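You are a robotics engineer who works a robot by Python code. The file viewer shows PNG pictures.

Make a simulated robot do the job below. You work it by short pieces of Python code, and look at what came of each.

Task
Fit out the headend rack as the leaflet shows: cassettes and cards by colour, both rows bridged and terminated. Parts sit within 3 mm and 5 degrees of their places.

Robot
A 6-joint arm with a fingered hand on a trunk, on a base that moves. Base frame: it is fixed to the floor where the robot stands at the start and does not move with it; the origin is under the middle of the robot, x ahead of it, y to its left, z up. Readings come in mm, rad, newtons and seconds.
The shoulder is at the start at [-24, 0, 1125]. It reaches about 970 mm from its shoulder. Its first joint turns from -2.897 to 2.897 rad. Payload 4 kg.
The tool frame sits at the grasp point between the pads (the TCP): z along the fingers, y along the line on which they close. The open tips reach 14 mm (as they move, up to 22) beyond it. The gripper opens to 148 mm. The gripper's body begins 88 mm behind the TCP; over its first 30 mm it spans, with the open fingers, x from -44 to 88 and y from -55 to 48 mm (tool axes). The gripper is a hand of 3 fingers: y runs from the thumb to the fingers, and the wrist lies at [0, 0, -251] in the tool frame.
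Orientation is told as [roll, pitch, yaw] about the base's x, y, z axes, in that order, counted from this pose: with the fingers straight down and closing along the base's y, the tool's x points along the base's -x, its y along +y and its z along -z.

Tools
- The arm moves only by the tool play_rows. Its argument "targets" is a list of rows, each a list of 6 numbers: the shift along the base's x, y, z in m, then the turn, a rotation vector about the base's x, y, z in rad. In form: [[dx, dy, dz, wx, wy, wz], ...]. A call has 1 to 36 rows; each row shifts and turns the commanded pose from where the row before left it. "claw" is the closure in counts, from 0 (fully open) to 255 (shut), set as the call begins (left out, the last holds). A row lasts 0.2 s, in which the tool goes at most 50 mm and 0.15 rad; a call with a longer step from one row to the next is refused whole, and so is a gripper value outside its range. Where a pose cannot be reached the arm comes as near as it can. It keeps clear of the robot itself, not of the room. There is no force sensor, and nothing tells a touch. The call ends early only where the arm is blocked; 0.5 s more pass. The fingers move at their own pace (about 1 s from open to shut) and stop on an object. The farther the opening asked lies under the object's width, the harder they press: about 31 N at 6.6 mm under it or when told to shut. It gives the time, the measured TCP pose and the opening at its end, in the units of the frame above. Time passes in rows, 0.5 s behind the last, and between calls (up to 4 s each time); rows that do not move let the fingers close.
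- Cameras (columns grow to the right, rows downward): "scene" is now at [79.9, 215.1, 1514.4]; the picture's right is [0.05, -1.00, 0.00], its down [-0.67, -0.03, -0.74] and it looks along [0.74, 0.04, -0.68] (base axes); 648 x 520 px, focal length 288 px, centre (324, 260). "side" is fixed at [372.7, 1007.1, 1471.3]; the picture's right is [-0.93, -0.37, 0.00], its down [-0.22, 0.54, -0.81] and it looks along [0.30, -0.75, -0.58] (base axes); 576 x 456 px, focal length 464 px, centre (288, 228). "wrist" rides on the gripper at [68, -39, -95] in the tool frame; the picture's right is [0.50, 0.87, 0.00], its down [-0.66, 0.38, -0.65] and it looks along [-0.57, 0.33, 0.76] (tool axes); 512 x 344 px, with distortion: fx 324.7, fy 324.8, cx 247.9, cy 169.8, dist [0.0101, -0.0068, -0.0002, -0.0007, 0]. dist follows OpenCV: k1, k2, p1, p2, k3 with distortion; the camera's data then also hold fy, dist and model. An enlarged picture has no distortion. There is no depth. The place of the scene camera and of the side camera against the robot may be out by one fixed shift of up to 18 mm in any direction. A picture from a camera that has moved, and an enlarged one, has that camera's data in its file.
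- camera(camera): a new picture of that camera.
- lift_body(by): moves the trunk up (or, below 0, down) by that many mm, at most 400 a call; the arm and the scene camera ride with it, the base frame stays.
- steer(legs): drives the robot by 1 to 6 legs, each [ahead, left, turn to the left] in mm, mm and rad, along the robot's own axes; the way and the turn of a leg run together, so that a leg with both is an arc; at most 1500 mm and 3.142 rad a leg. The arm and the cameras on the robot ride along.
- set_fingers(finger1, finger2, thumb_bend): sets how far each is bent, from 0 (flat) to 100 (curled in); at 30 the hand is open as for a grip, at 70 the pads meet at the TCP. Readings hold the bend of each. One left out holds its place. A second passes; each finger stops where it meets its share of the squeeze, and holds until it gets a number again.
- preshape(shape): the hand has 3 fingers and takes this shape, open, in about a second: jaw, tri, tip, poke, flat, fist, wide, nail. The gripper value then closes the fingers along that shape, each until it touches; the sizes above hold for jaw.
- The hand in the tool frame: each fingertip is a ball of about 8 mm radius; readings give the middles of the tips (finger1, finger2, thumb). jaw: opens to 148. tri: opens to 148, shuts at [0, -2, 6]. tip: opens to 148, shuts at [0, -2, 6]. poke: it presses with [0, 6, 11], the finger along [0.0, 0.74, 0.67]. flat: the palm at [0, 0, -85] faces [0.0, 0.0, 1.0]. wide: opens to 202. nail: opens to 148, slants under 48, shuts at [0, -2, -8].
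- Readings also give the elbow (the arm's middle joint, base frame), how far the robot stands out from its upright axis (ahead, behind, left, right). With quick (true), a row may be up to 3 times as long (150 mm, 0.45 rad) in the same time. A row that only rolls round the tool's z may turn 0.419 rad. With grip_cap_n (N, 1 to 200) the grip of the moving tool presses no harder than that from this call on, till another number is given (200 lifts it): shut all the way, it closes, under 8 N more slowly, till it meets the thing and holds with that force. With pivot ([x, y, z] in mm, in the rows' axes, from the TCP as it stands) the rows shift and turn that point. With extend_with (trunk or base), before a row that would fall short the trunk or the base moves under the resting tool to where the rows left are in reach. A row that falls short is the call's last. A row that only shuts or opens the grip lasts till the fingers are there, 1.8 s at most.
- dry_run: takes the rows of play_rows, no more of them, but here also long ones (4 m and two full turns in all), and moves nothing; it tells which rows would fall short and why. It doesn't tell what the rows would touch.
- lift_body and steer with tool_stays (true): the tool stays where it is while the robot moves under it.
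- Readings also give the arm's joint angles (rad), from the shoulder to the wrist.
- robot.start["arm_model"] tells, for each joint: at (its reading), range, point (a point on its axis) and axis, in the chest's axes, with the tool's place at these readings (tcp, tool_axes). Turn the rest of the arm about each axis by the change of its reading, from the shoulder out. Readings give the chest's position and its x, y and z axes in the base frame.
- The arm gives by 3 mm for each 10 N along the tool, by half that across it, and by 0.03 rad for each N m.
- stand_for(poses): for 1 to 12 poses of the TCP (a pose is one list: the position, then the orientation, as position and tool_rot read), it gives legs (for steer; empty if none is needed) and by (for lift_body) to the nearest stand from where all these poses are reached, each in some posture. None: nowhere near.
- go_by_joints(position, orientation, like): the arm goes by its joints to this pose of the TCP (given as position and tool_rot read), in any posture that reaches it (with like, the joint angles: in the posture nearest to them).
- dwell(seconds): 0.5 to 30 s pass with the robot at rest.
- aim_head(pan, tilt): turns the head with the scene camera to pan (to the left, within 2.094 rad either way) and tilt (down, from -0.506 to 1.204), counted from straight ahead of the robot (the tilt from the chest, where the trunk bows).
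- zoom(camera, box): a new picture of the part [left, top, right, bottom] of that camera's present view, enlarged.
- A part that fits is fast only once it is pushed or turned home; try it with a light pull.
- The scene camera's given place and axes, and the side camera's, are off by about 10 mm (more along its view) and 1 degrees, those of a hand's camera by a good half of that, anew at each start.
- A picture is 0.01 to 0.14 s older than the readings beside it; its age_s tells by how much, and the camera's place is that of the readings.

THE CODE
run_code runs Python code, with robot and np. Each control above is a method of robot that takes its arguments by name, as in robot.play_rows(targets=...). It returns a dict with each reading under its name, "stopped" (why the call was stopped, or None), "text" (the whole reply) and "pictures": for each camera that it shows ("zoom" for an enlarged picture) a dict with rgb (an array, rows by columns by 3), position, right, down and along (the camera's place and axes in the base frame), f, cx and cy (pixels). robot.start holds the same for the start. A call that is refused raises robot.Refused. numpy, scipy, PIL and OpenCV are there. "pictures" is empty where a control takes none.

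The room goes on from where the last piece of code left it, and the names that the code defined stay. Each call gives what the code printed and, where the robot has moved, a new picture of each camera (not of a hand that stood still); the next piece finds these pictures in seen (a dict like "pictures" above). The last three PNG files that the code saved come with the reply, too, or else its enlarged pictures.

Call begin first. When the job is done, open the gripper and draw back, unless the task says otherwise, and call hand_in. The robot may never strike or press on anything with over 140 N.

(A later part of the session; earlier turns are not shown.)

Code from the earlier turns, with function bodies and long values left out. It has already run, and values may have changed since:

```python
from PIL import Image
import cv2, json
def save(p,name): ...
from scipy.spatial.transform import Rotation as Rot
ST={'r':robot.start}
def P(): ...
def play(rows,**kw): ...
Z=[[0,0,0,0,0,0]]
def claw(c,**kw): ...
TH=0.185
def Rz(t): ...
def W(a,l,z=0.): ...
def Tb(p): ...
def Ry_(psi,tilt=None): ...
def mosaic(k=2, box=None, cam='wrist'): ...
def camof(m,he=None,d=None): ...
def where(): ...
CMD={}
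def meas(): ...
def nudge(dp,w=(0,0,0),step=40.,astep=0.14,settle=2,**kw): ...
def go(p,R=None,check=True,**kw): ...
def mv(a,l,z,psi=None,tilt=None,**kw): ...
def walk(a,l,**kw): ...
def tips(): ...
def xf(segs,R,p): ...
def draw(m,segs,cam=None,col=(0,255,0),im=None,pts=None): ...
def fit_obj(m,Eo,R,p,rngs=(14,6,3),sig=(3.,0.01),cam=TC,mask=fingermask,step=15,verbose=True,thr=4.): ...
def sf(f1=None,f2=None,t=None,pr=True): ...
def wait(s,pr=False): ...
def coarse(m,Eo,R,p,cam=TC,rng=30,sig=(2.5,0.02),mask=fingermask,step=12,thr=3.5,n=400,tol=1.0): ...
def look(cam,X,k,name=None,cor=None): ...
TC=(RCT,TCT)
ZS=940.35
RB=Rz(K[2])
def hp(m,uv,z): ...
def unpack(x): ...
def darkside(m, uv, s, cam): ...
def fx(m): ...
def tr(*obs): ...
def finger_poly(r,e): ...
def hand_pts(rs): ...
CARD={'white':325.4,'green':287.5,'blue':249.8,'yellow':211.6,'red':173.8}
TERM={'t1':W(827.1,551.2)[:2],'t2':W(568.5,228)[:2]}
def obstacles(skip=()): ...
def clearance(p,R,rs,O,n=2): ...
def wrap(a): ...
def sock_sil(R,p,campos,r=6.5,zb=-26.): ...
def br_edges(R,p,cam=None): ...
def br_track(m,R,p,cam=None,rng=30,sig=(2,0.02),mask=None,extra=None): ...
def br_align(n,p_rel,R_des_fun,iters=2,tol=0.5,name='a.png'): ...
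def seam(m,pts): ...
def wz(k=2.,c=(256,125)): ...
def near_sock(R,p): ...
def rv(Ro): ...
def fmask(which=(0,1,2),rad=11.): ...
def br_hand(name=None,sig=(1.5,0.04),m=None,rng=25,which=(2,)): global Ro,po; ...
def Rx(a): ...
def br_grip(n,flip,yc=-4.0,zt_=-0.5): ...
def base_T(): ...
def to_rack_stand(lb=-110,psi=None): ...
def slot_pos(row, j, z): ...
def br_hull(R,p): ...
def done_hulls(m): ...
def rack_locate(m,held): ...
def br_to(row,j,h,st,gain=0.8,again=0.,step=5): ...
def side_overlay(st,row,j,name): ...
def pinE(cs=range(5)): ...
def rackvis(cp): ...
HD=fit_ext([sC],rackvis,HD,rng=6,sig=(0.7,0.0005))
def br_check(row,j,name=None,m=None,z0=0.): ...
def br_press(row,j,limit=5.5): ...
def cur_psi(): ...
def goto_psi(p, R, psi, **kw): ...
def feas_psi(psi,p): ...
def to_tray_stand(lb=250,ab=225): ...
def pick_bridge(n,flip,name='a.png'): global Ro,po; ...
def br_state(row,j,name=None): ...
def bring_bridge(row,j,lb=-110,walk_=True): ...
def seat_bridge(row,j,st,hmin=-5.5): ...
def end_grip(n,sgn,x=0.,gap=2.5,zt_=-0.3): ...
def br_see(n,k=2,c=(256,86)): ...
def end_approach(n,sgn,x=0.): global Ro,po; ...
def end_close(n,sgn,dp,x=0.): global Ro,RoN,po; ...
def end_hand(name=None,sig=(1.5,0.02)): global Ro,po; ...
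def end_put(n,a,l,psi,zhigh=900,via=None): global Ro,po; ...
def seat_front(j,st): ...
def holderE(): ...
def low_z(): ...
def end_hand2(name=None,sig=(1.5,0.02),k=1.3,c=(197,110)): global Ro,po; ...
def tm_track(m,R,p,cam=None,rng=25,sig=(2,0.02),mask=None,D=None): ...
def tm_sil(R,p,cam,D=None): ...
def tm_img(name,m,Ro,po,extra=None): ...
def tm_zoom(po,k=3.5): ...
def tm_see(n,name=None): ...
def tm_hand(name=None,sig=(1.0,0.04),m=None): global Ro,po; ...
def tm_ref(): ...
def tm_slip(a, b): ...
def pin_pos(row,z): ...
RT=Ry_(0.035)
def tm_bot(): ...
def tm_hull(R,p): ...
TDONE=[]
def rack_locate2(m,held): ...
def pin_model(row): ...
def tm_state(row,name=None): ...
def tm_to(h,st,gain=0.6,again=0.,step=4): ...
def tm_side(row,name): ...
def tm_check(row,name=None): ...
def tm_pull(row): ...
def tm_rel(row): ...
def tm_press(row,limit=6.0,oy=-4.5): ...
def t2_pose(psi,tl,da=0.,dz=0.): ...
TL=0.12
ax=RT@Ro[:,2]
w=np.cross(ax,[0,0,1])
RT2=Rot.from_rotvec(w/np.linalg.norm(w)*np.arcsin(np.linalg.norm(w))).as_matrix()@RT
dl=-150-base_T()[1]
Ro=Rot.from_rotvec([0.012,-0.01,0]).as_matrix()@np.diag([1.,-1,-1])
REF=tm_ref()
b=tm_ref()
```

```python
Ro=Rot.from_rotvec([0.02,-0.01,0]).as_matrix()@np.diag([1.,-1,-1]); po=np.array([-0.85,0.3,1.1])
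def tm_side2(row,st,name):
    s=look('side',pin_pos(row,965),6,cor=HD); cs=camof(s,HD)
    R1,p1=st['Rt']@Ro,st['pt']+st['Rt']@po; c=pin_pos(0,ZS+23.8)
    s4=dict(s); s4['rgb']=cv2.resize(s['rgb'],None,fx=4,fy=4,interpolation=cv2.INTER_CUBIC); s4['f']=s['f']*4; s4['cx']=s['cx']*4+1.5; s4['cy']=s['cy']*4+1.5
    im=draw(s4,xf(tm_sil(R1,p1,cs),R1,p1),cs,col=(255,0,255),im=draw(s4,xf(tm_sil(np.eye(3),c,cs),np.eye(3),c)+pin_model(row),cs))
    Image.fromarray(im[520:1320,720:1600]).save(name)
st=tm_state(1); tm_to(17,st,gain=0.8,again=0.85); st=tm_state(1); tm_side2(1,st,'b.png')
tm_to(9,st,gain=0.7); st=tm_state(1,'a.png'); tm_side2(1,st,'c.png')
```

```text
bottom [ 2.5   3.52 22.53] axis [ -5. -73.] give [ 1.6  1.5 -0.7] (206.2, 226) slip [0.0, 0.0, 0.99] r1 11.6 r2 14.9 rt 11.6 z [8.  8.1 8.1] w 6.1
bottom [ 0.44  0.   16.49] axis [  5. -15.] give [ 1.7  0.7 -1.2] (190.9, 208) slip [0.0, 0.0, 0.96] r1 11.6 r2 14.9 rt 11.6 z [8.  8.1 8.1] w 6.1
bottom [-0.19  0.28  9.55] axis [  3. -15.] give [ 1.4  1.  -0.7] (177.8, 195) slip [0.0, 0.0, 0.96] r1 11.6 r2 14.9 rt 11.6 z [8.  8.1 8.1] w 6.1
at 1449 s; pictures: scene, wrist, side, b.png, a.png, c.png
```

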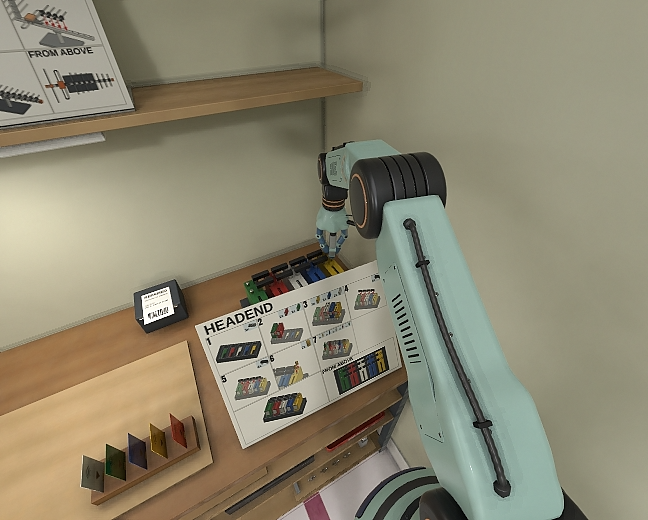

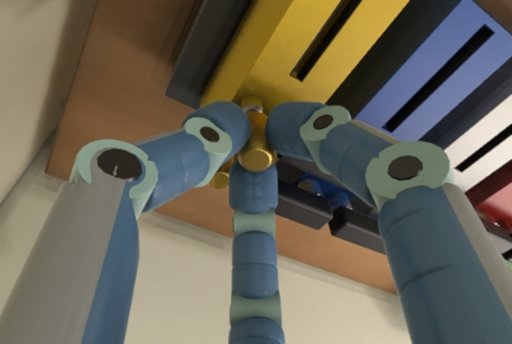

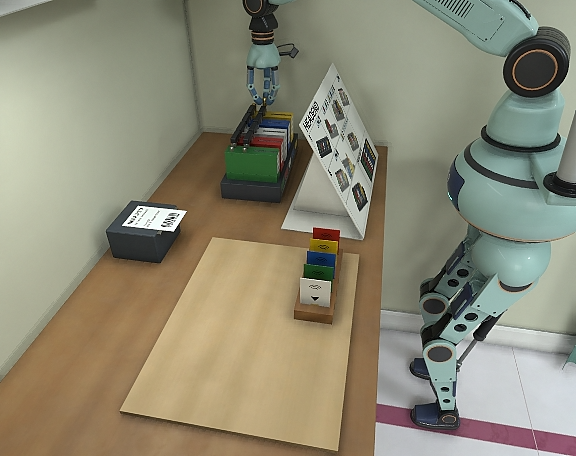

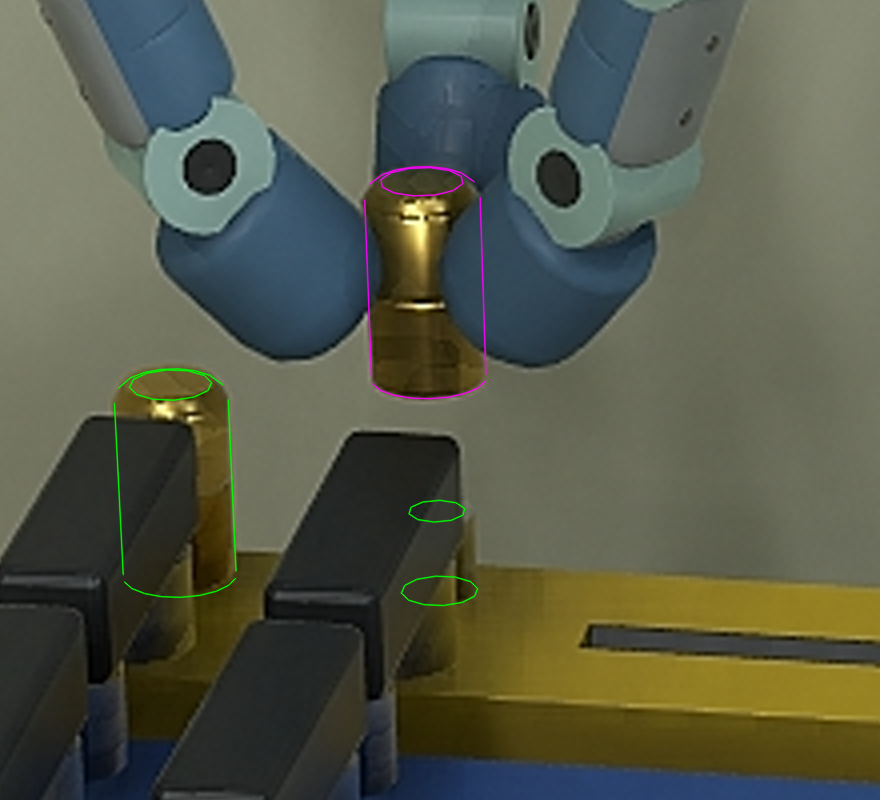

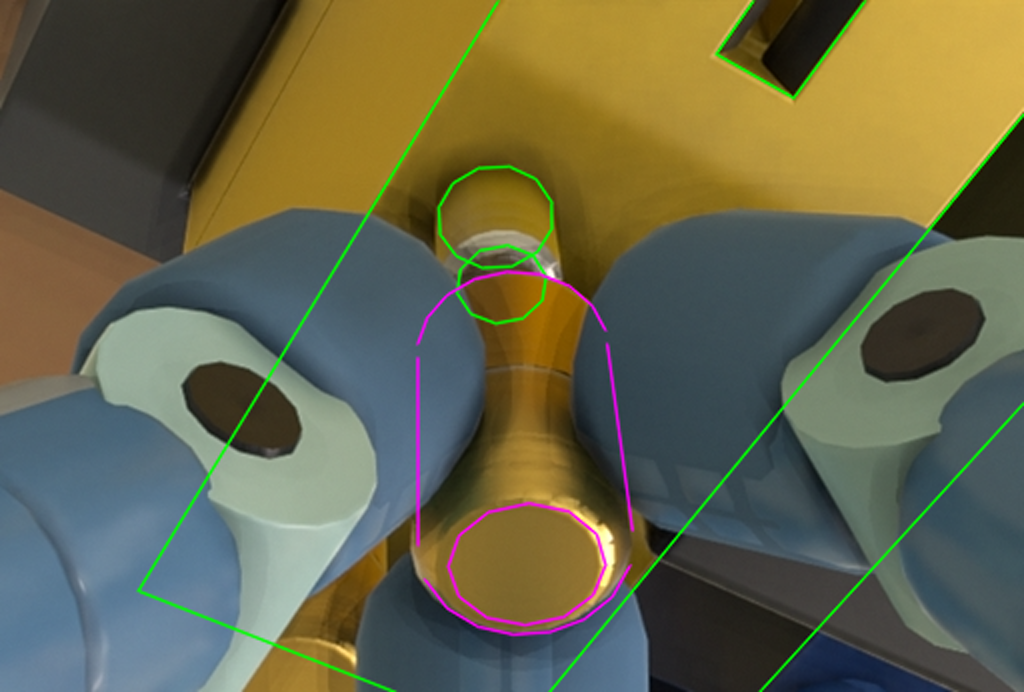

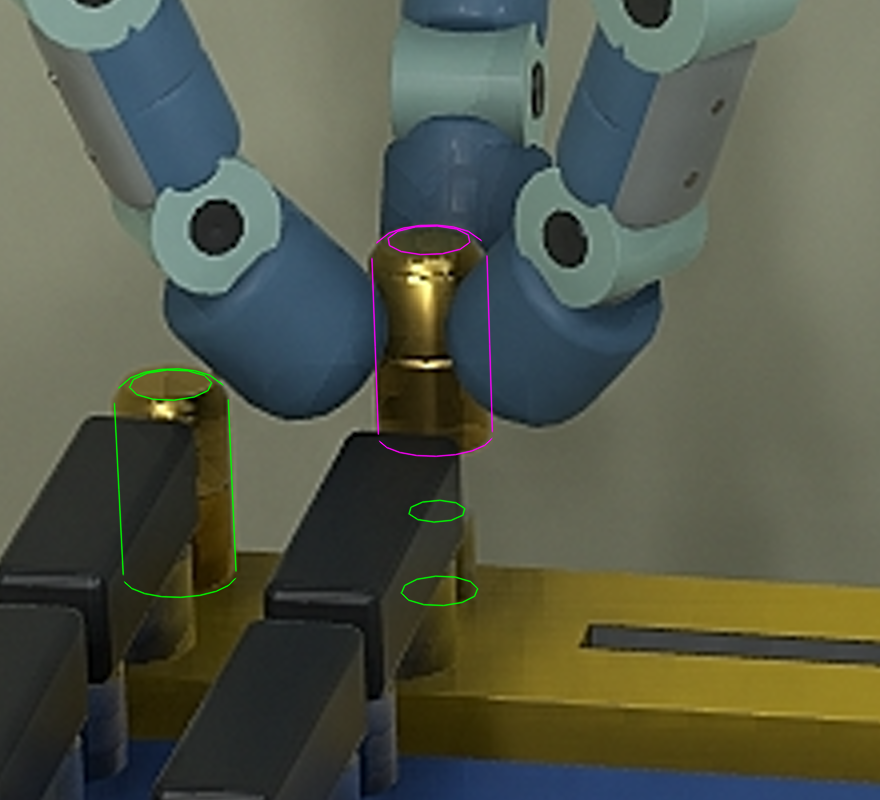

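```python
for k in range(4):
    tm_to(3,st,gain=0.5); st=tm_state(1)
    if np.abs(st['e'][:2]).max()<0.65: break
g0=st['give']
for h in (-0.5,-2.3,-3.9):
    tm_to(h,st,gain=0.3,step=2); st=tm_state(1,'a.png')
    if st['slip']>0.7 or st['give']-g0>1.8: print('stop'); break
tm_side2(1,st,'b.png')
```

```text
bottom [ 1.16 -0.35  1.95] axis [ -2. -11.] give [ 2.5  0.6 -1.7] (161.9, 182) slip [0.0, 0.0, 0.93] r1 11.6 r2 14.9 rt 11.6 z [8.  8.1 8.1] w 6.1
bottom [0.18 0.05 4.21] axis [-4. -9.] give [ 2.   0.8 -0.5] (167.6, 183) slip [0.0, 0.0, 0.94] r1 11.6 r2 14.9 rt 11.6 z [8.  8.1 8.1] w 6.1
bottom [ 0.02 -0.56  0.17] axis [ -1. -11.] give [2.  0.2 0.2] (151.7, 181) slip [0.0, 0.0, 0.94] r1 11.6 r2 14.9 rt 11.6 z [8.  8.1 8.1] w 6.1
bottom [ 0.51  0.3  -2.89] axis [ -3. -11.] give [ 2.5  0.9 -0.4] (150.5, 170) slip [0.0, 0.0, 0.93] r1 11.6 r2 14.9 rt 11.6 z [8.  8.1 8.1] w 6.1
bottom [ 0.51  0.32 -2.89] axis [ -3. -12.] give [2.6 1.  0.6] (150.4, 170) slip [0.0, 0.0, 0.93] r1 11.6 r2 14.9 rt 11.6 z [8.  8.1 8.1] w 6.1
at 1455 s; pictures: scene, wrist, side, a.png, b.png
```

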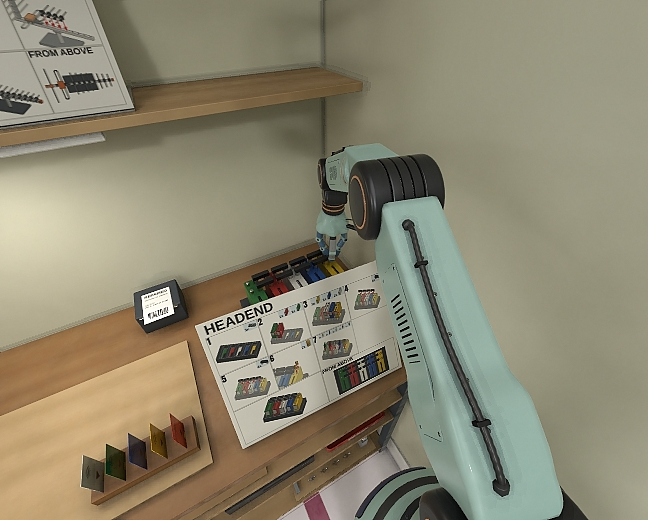

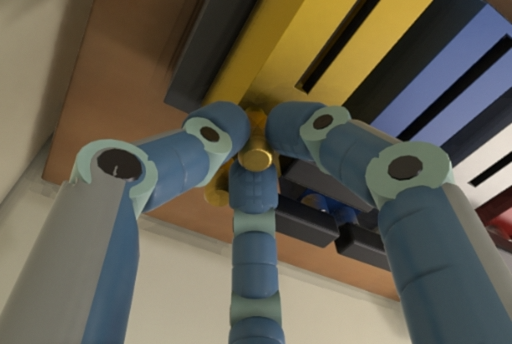

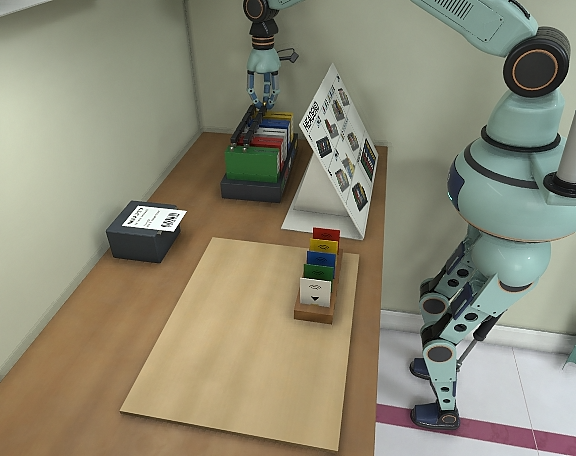

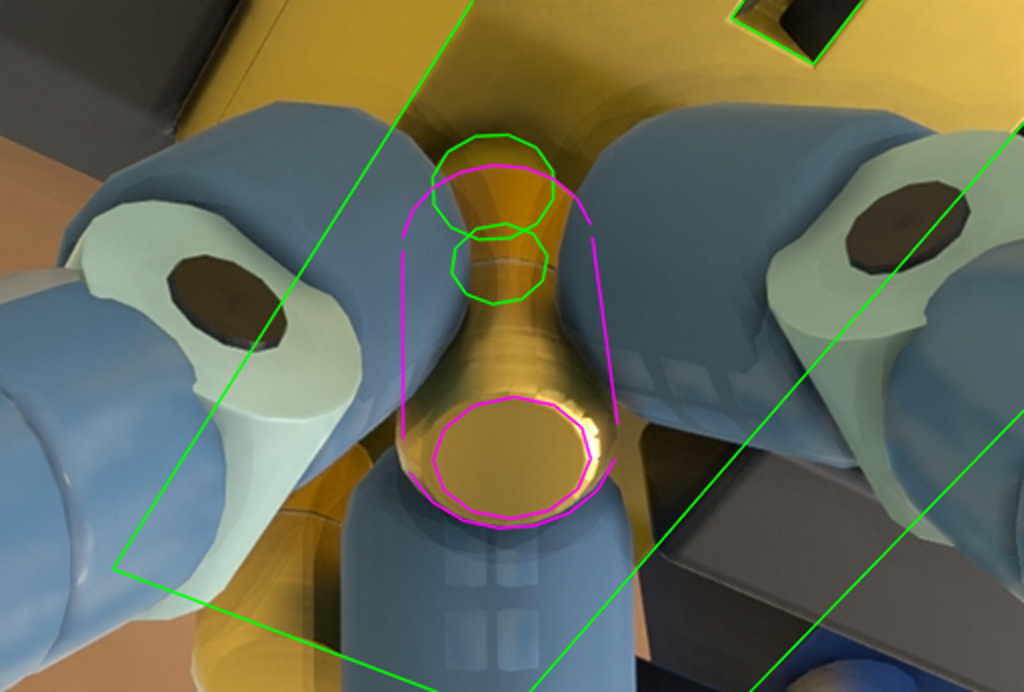

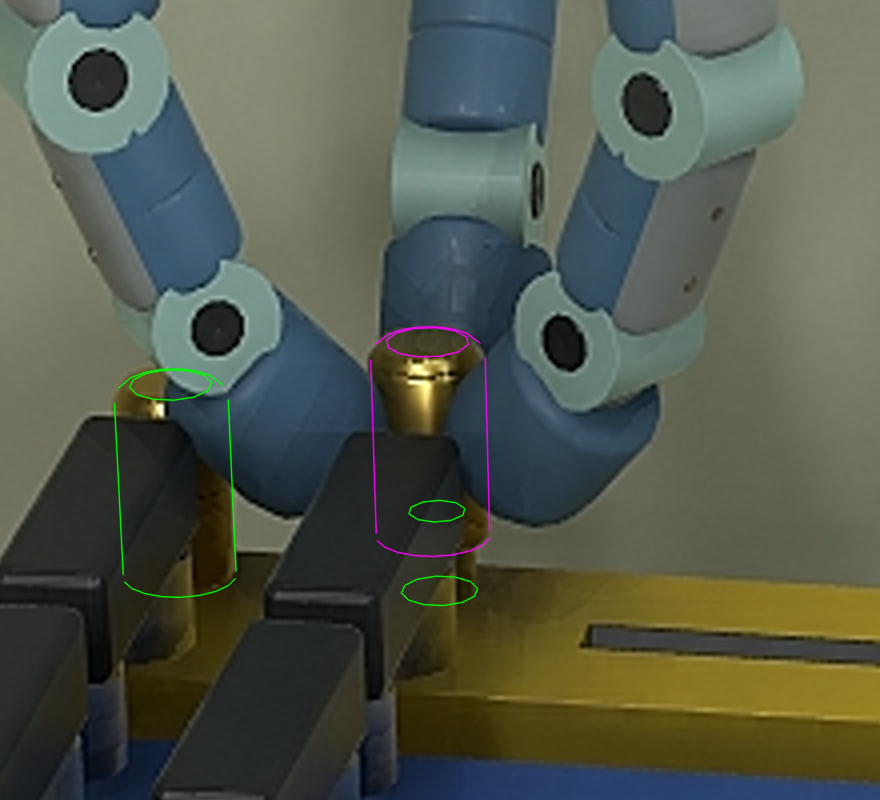

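```python
nudge(RB@[-0.3,-0.3,-1.6],step=2,settle=3); st=tm_state(1,'a.png')
if st['e'][2]>-3.8 and st['give']<1.3:
    nudge([0,0,-1.0],step=2,settle=3); st=tm_state(1,'a.png')
tm_side2(1,st,'b.png')
```

```text
bottom [-0.7   0.16 -5.52] axis [ -3. -10.] give [ 1.7  1.1 -0.4] (145.0, 163) slip [0.0, 0.11, 0.86] r1 11.6 r2 14.9 rt 11.6 z [8.  8.1 8.1] w 6.0
at 1457 s; pictures: scene, wrist, side, a.png, b.png
```

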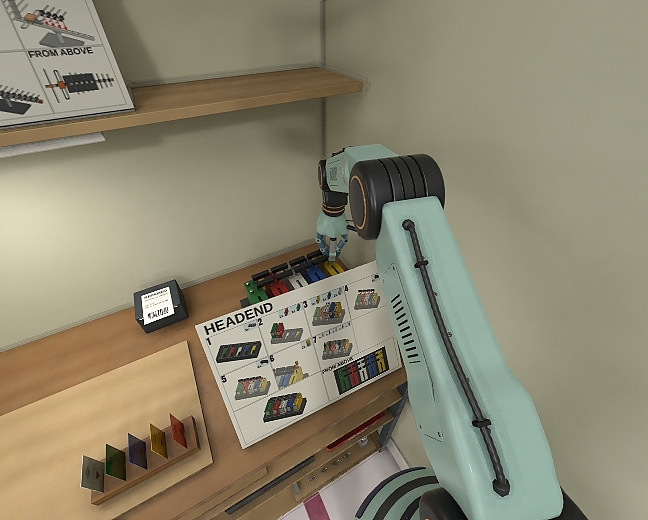

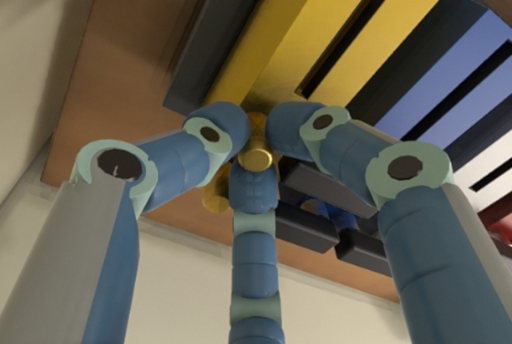

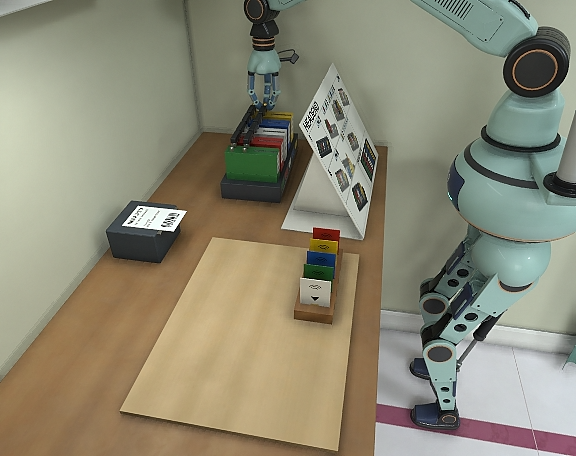

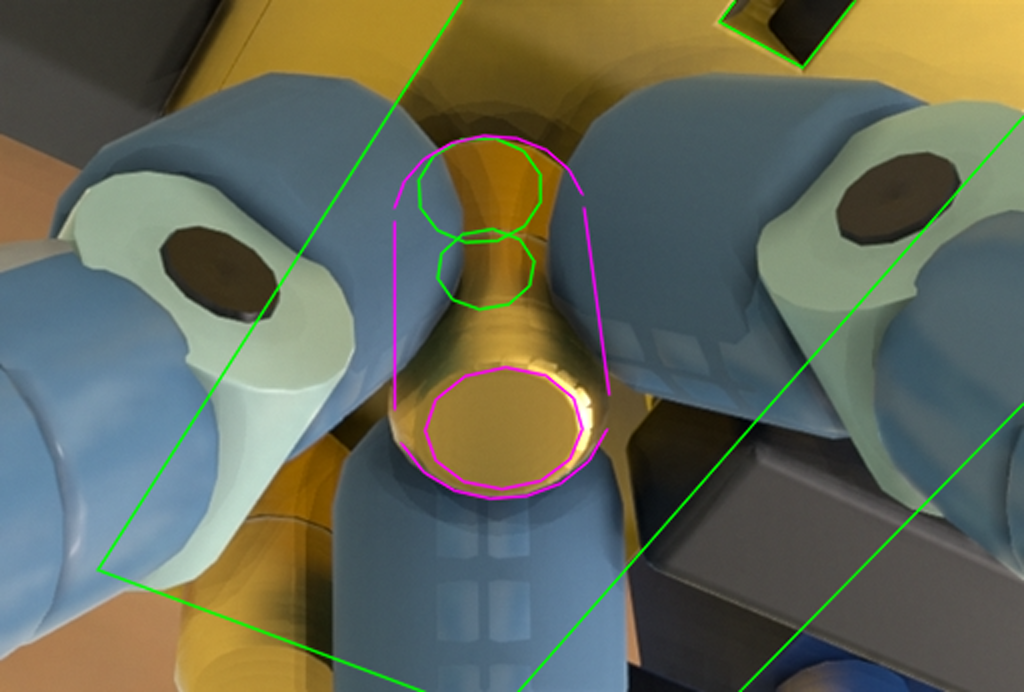

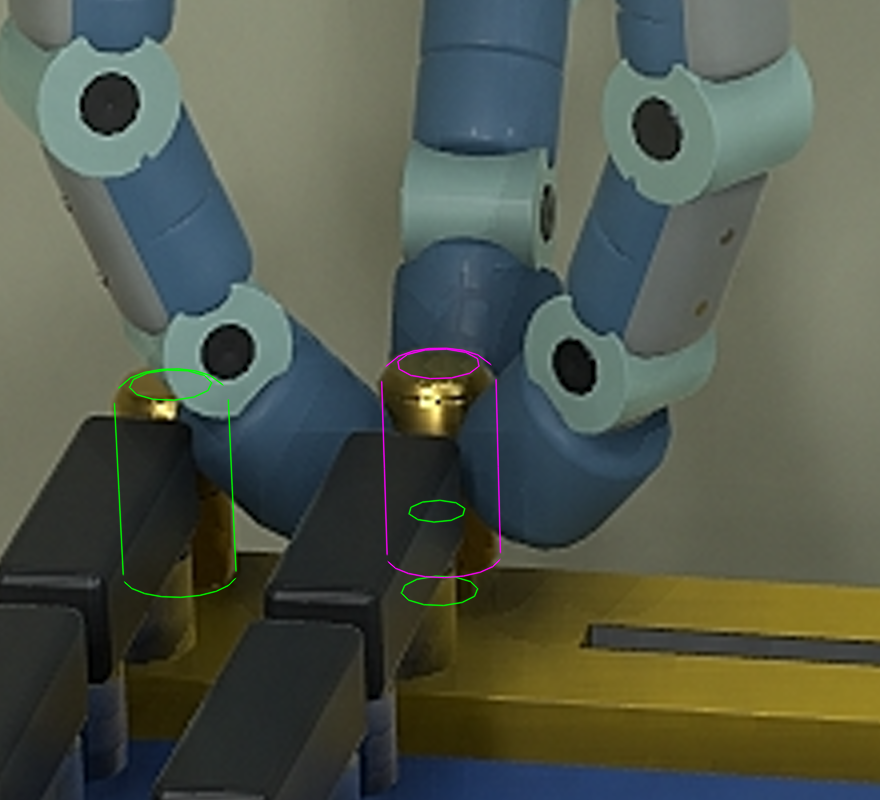

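```python
sf(65.5,66.5,64); wait(0.5); nudge([0,0,24],step=7,settle=3)
pt,Rt,R1,p1=tm_check(1,'b.png'); assert np.linalg.norm(p1-pin_pos(1,ZS+23.8))<4
tm_press(1); claw(190); play(Z*3); tm_check(1,'a.png'); TDONE.append(1); tm_side(1,'b.png')
```

```text
sf 65.5 66.5 64 [[13.0, 8.3, 8.7], [-14.5, 5.7, 7.3], [-0.6, -21.4, 7.5]] [65.0, 65.0, 66.0] 16.6
terminator 1 [0.36 0.34 0.24] axis [-12.   1.] (87.8, 132)
tcp rel top [ 2.4 -3.2 21.8] give [ 2.4  1.3 -0.2] r1 7.3 r2 6.6 rt 7.9 z [4.2 3.6 4.8] w 5.6
tcp rel top [ 1.7 -4.5 21.8] give [ 3.2  0.9 -0.2] r1 7.3 r2 6.6 rt 7.9 z [4.2 3.6 4.8] w 5.6
cmd z 982.1 tcp 980.6 give -1.5 tips z [4.2 3.6 4.8] xy [1.3 1.2]
cmd z 979.1 tcp 979.3 give 0.2 tips z [4.2 3.6 4.8] xy [1.  1.1]
cmd z 977.1 tcp 979.1 give 2.0 tips z [4.2 3.6 4.8] xy [0.7 1.1]
cmd z 975.1 tcp 979.1 give 3.9 tips z [4.2 3.6 4.8] xy [-0.2  0.7]
cmd z 973.1 tcp 978.9 give 5.8 tips z [4.2 3.6 4.8] xy [-0.1  0.9]
tcp rel top [-1.1 -4.2 14.6] give [1.5 1.2 5.6] r1 7.3 r2 6.6 rt 7.9 z [4.2 3.6 4.8] w 5.8
terminator 1 [0.09 0.02 0.39] axis [-11.   3.] (86.2, 132)
at 1475 s; pictures: scene, wrist, side, c.png, a.png, b.png
```

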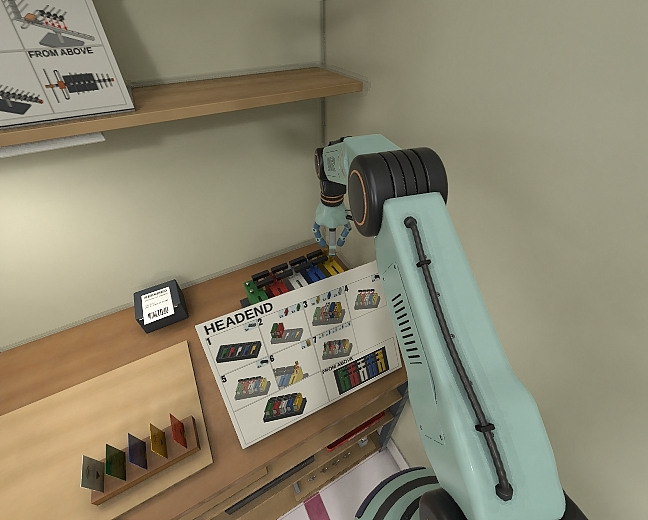

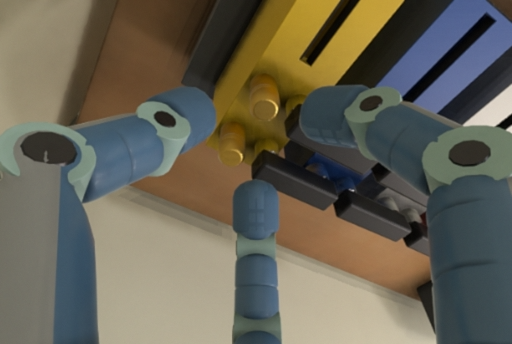

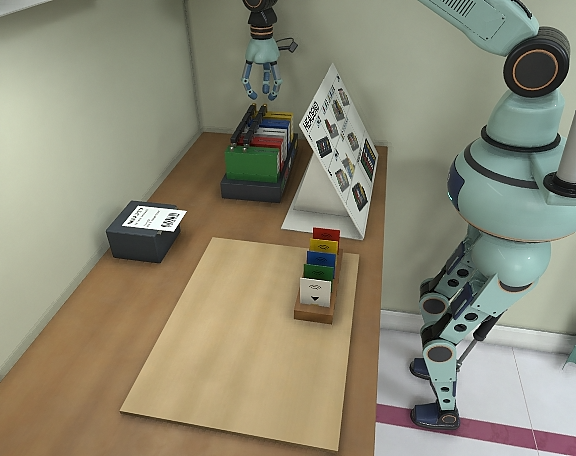

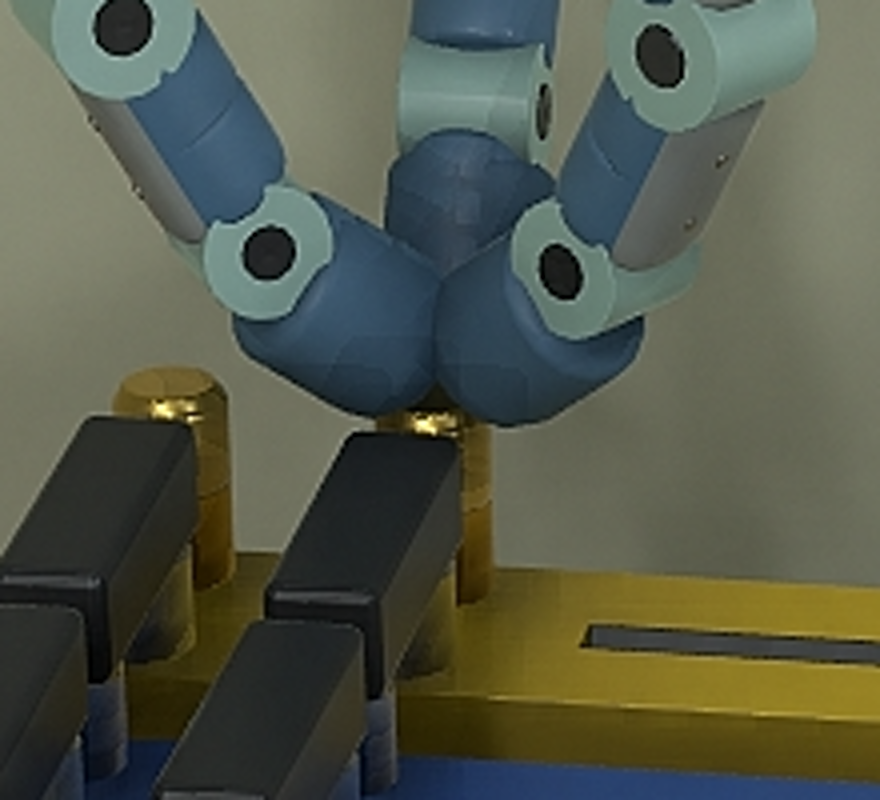

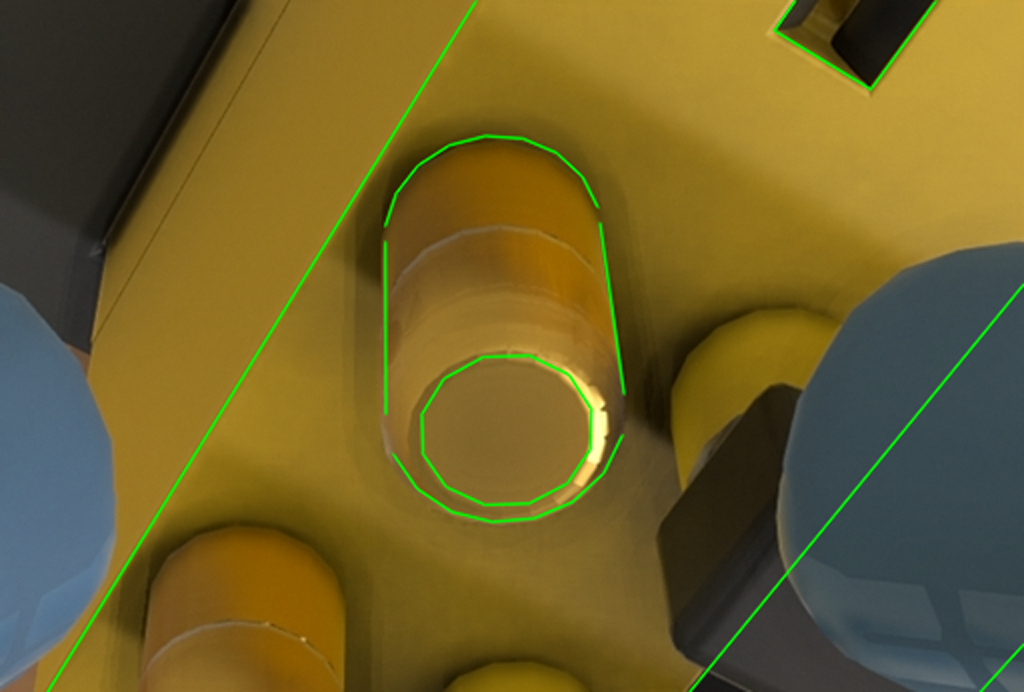

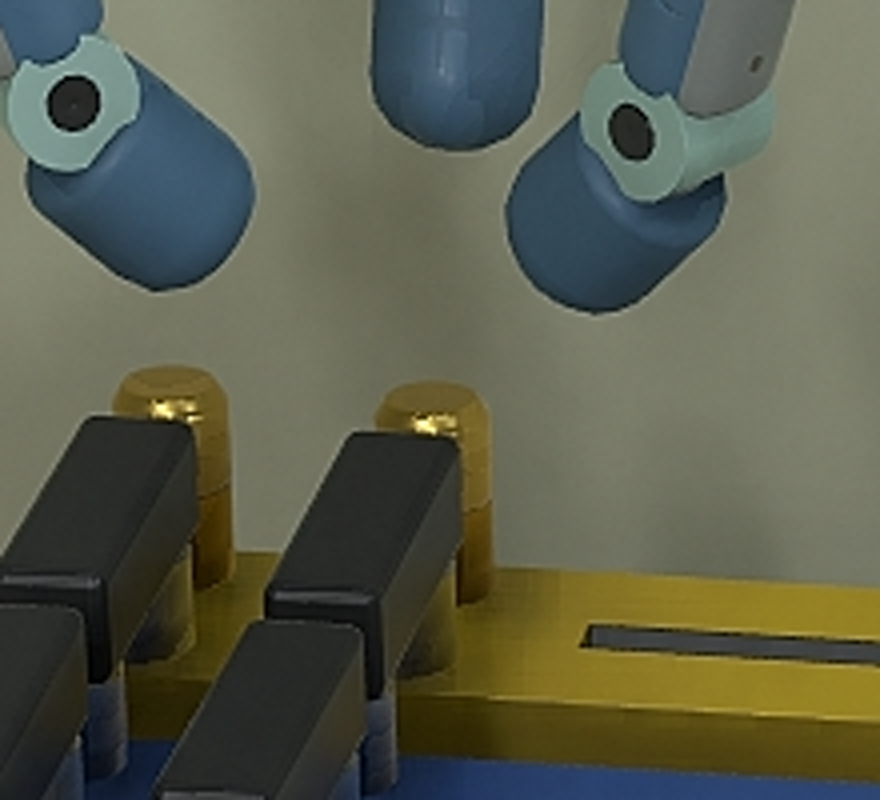

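```python
to_tray_stand(lb=230,ab=120)
CD=dict(w=54.,h=85.6,t=1.4)
CP={n:(Rz(TH),W(622.5,l,916.5)) for n,l in CARD.items()}
def cd_sil(R,p,cam,zlow=None,C=None):
    C=CD if C is None else C
    lo=np.array([-C['w']/2,-C['t']/2,-C['h'] if zlow is None else zlow]); hi=np.array([C['w']/2,C['t']/2,0.]); c=R.T@(cam[1]-p); E=[]
    vis=lambda ax,s: (c[ax]>hi[ax]) if s else (c[ax]<lo[ax])
    for ax in range(3):
        a1,a2=[k for k in range(3) if k!=ax]
        for s1 in (0,1):
            for s2 in (0,1):
                if vis(a1,s1)!=vis(a2,s2):
                    if zlow is not None and ax!=2 and s2==0: continue
                    A=lo.copy();B=lo.copy();B[ax]=hi[ax]
                    for X in (A,B): X[a1]=(hi if s1 else lo)[a1]; X[a2]=(hi if s2 else lo)[a2]
                    E.append((A,B))
    return E
def cd_track(m,R,p,cam=None,zlow=None,rng=20,sig=(2,0.02),mask=None,C=None,thr=3.):
    cam=TC if cam is None else cam; mask=fmask((0,1,2),11.5) if mask is None else mask
    for k in range(2):
        R,p=coarse(m,cd_sil(R,p,cam,zlow,C),R,p,cam,rng if k==0 else 8,sig if k==0 else (np.array(sig[0])/3,np.array(sig[1])/3),mask,step=6,tol=1.2,n=400 if k==0 else 100,thr=thr)
    return fit_obj(m,cd_sil(R,p,cam,zlow,C),R,p,rngs=(2.5,2),sig=sig,cam=cam,mask=mask,verbose=False,step=6,thr=thr)
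sf(63,63,62)
mv(640,330,1010,0.,step=35); mv(622.5,CARD['red'],990,0.,step=25); mv(622.5,CARD['red'],916.5+30,0.,step=12,settle=4)
m=mosaic(2); cam=camof(m)
E=sum([xf(cd_sil(*CP[n],cam,-65),*CP[n]) for n in CP],[])
Image.fromarray(draw(m,E,cam)).save('a.png'); save(m,'b.png'); s=look('side',CP['red'][1],6,'c.png',cor=HD); where()
```

```text
base [124.447 221.386] 0.167 t 1485.2
sf 63 63 62 [[17.8, 10.2, 6.0], [-18.9, 10.9, 6.5], [-0.8, -23.3, 6.1]] [63.0, 63.0, 61.0] 23.1
T [622.4 172.1 948.2] rpy [-0.002  0.003  0.003] w 23.1 q [0.079, 0.593, 0.0, 1.798, 0.002, 0.688, -1.674] t 1493.8
at 1494 s; pictures: scene, wrist, side, a.png, b.png, c.png
```

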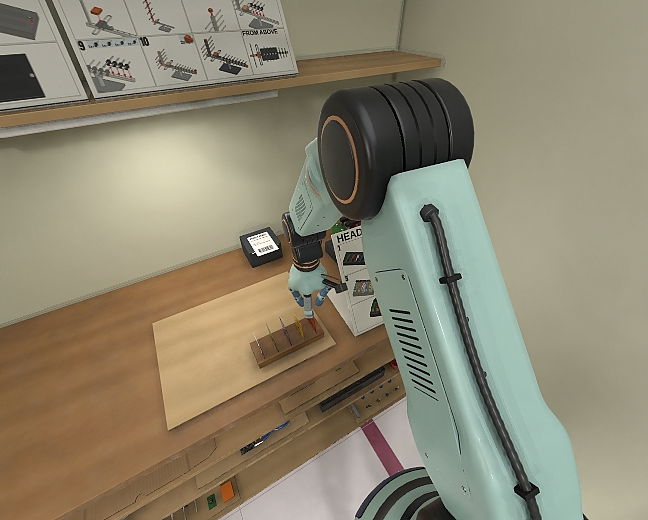

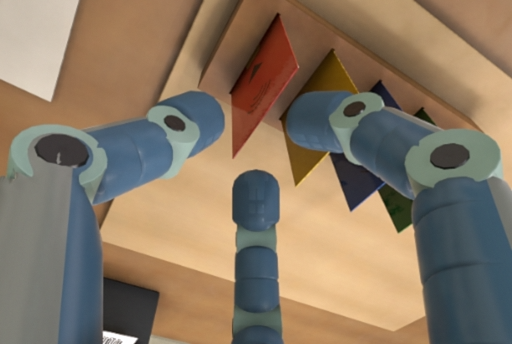

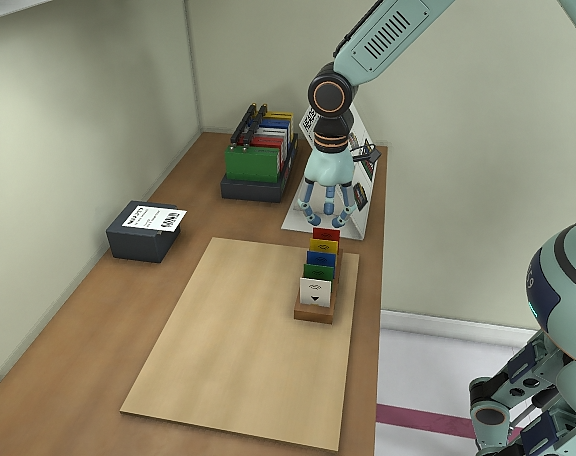

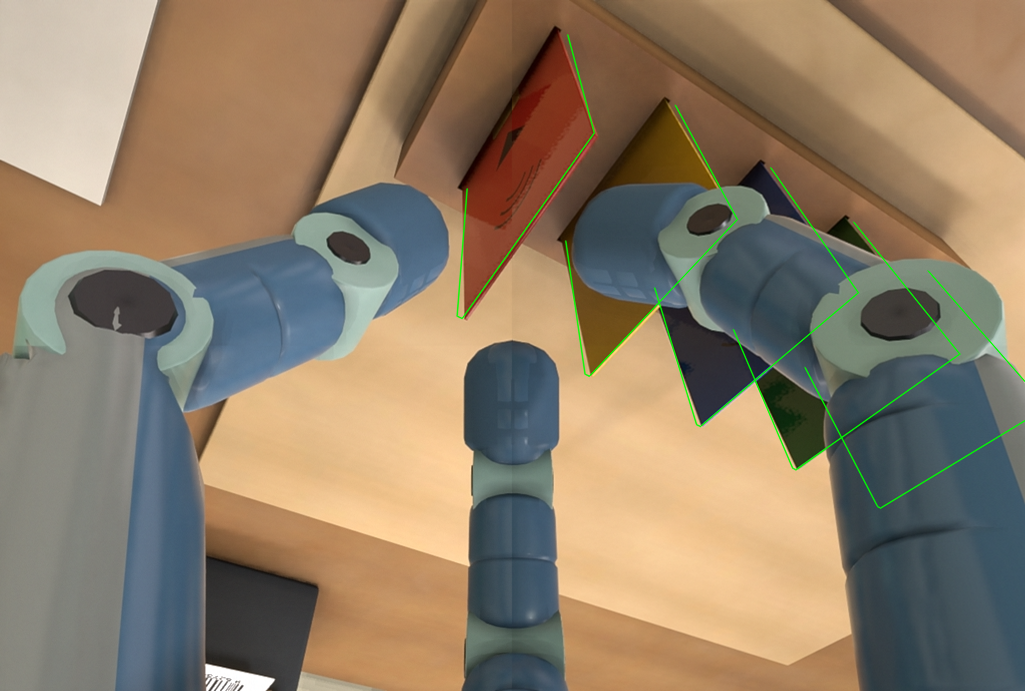

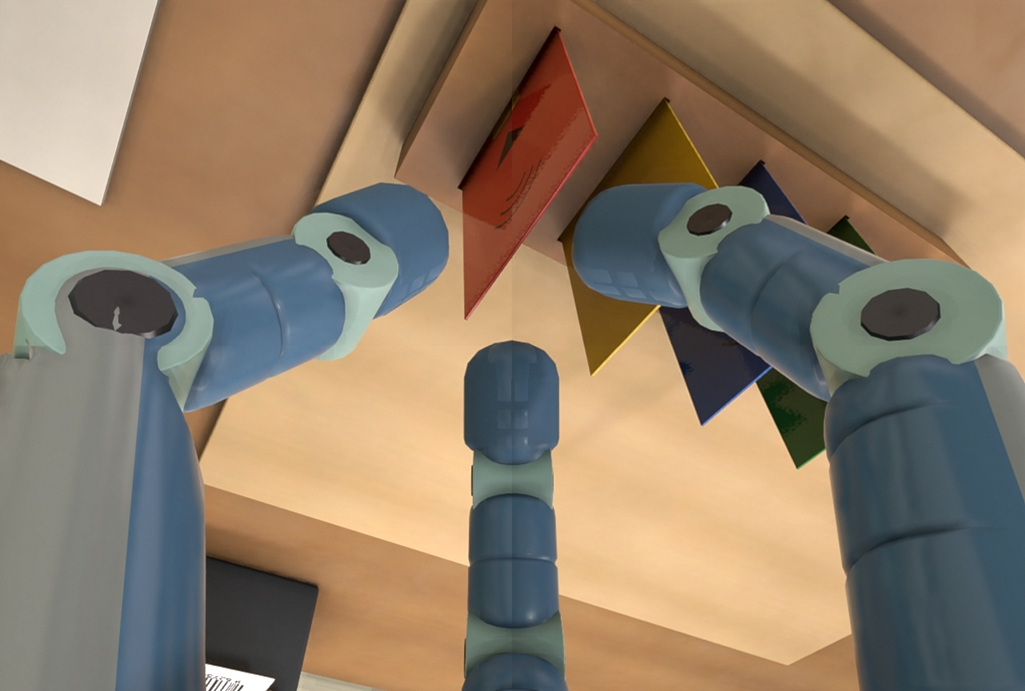

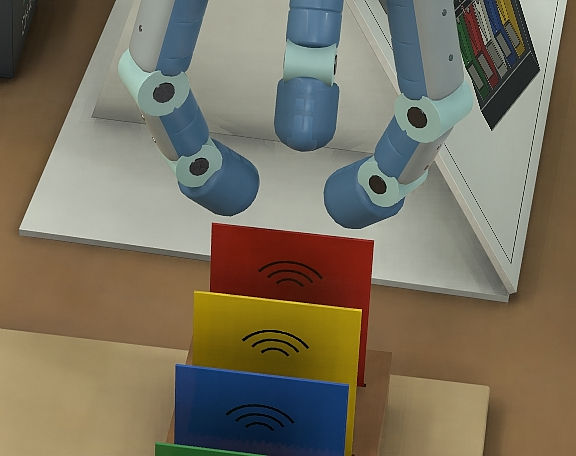

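```python
CD['t']=0.9
def cd_img(name,m,R1,p1,zlow=None,cam=None,extra=None):
    cam=TC if cam is None else cam
    im=draw(m,xf(cd_sil(R1,p1,cam,zlow),R1,p1),cam,pts=m.get('pts'))
    if im.shape[1]<600: im=cv2.resize(im,None,fx=1.9,fy=1.9,interpolation=cv2.INTER_CUBIC)
    Image.fromarray(im).save(name)
def cd_view(): return mosaic(2,[128,0,384,344])
def cd_see(n,name=None,sig=([2,2,0.3],[0.03,0.004,0.01])):
    m=mosaic(2); pt,Rt=meas(); Rw,pw=CP[n]
    R1,p1=cd_track(m,Rt.T@Rw,Rt.T@(pw-pt),zlow=-62,sig=sig)
    CP[n]=(Rt@R1,pt+Rt@p1); print(n,'T',Tb(CP[n][1]).round(1),'rot',(Rot.from_matrix(Rz(-TH)@CP[n][0]).as_rotvec()*1000).round(0),'in tool',p1.round(2),m['score'])
    if name: cd_img(name,m,R1,p1,-62)
    return m,pt,Rt,R1,p1
m,pt,Rt,R1,p1=cd_see('red','a.png'); print(m['eres'])
m,pt,Rt,R1,p1=cd_see('red','a.png'); print(m['eres'])
```

```text
red T [623.  175.4 915.8] rot [-55.  -1.   9.] in tool [-0.03  2.93 31.47] (64.1, 73)
[(0, 30, 0.02), (2, 17, 0.03), (3, 21, -0.07)]
red T [623.1 175.5 915.3] rot [-56.  -0.   6.] in tool [-0.2   3.08 31.97] (67.6, 74)
[(0, 31, 0.04), (2, 17, 0.04), (3, 21, -0.03)]
at 1494 s; pictures: a.png
```

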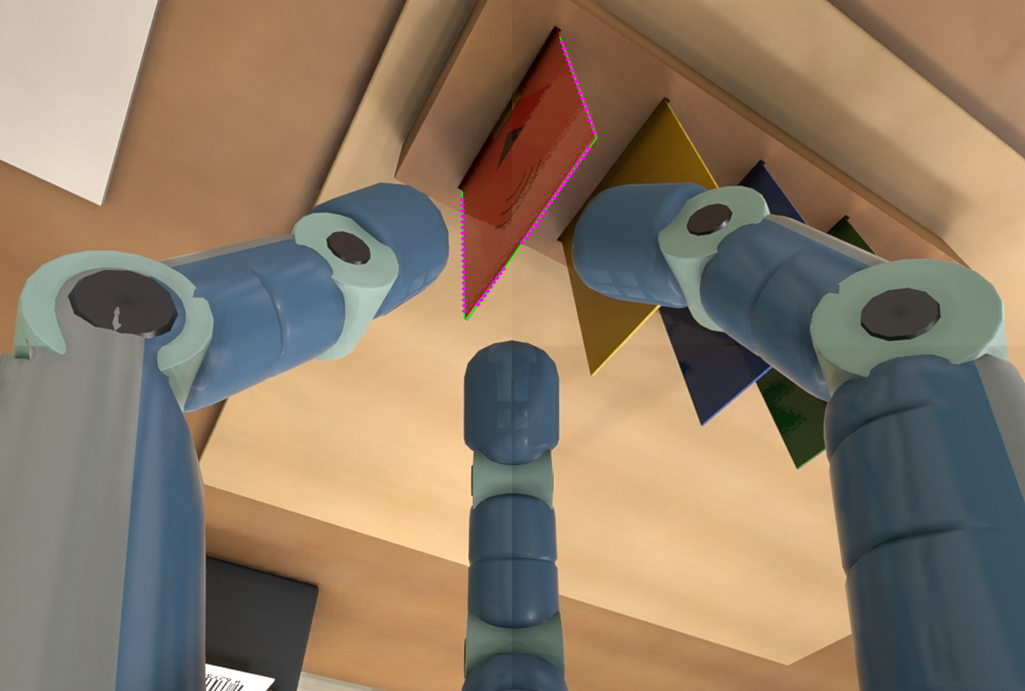

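```python
RC=Ry_(0.0)
def cd_mid(n): # where the card's top would be if it stood upright in its slot
    Rw,pw=CP[n]; q=pw+Rw@[0,0,-75]; return np.r_[q[:2],916.0]
n='red'; top=CP[n][1]; mid=cd_mid(n); print(Tb(mid))
nudge(top+W(0,3,14)-pt,step=8,settle=3); m,pt,Rt,R1,p1=cd_see(n)
d_=CP[n][1]+W(0,3,-4)-pt; nudge(d_*[0.7,0.7,1],step=5,settle=3); m,pt,Rt,R1,p1=cd_see(n,'a.png'); print(tips())
s=look('side',CP[n][1],6,'c.png',cor=HD)
```

```text
[623.171 171.342 916.   ]
red T [622.9 176.1 915.2] rot [-58.   1.   8.] in tool [ 0.18 -4.45 12.64] (57.9, 62)
red T [623.2 175.6 915. ] rot [-56.  -0.   6.] in tool [-0.09 -3.75 -3.69] (57.8, 63)
r1 20.5 r2 20.5 rt 23.3 z [6.  6.  6.1] w 23.1
at 1497 s; pictures: scene, wrist, side, a.png, c.png
```

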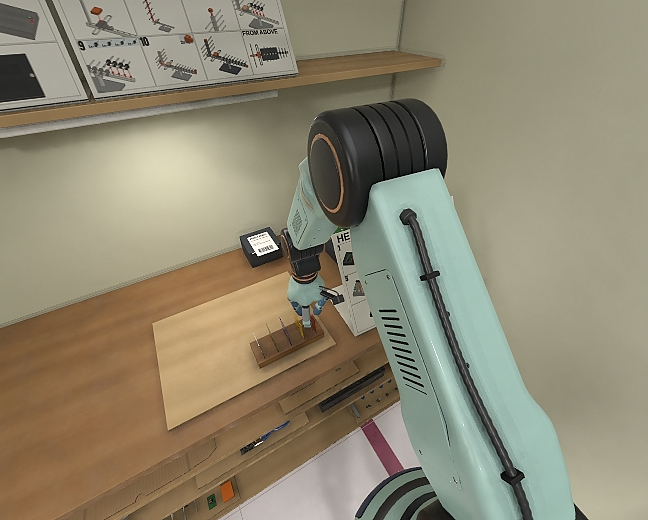

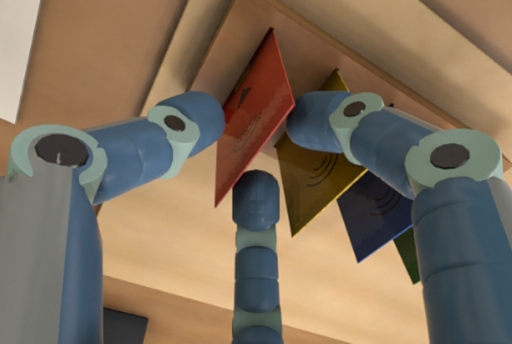

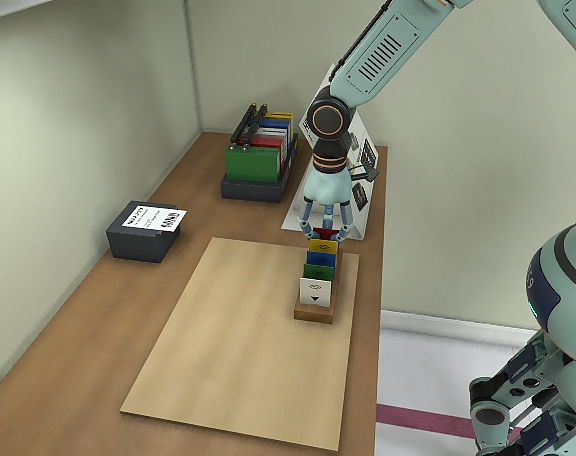

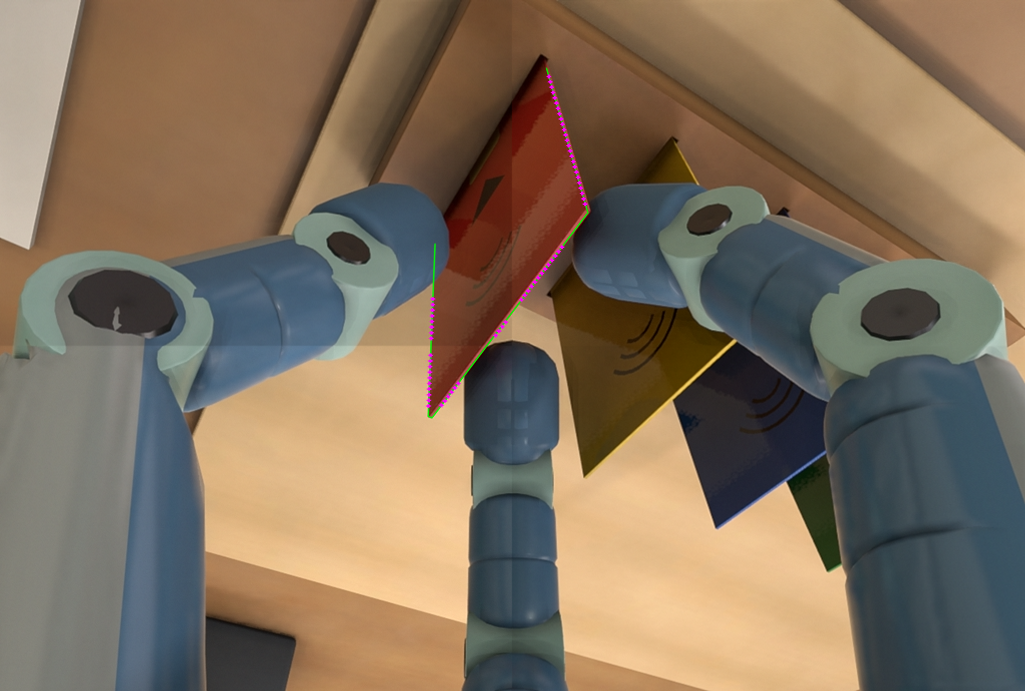

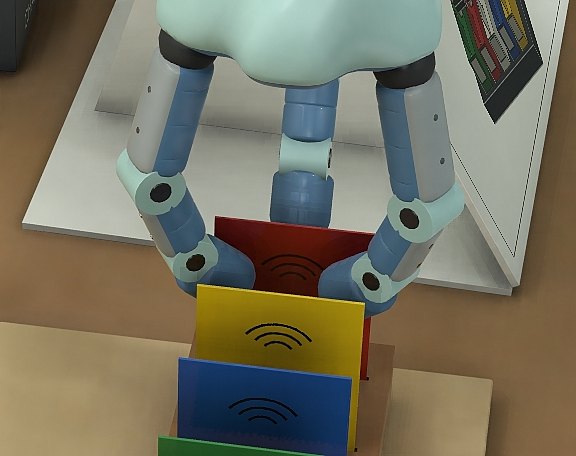

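```python
sf(68,68,62); wait(0.5); m,pt,Rt,R1,p1=cd_see(n); print(tips())
mid=cd_mid(n); nudge(W(0,Tb(mid-pt)[1]+2.0,0),step=2,settle=3); m,pt,Rt,R1,p1=cd_see(n,'a.png',sig=([1,2,0.3],[0.04,0.004,0.01])); print(tips(),ST['r']['fingertips'],Tb(pt))
```

```text
sf 68 68 62 [[12.3, 7.6, 5.8], [-12.6, 7.6, 5.8], [-0.8, -23.3, 6.1]] [66.0, 66.0, 62.0] 18.1
red T [622.5 175.1 915.4] rot [-54.  -3.  15.] in tool [ 0.62 -4.28 -4.08] (47.8, 50)
r1 13.0 r2 12.4 rt 23.3 z [5.9 6.1 6.1] w 15.9
red T [621.7 169.9 915.4] rot [12. -3. 11.] in tool [ 1.07 -2.79 -4.17] (48.2, 51)
r1 11.7 r2 12.4 rt 23.3 z [6.3 6.1 6.1] w 16.0 [[10.3, 5.5, 6.3], [-10.9, 5.9, 6.1], [-0.8, -23.3, 6.1]] [622.798 172.648 911.166]
at 1501 s; pictures: scene, wrist, side, a.png
```

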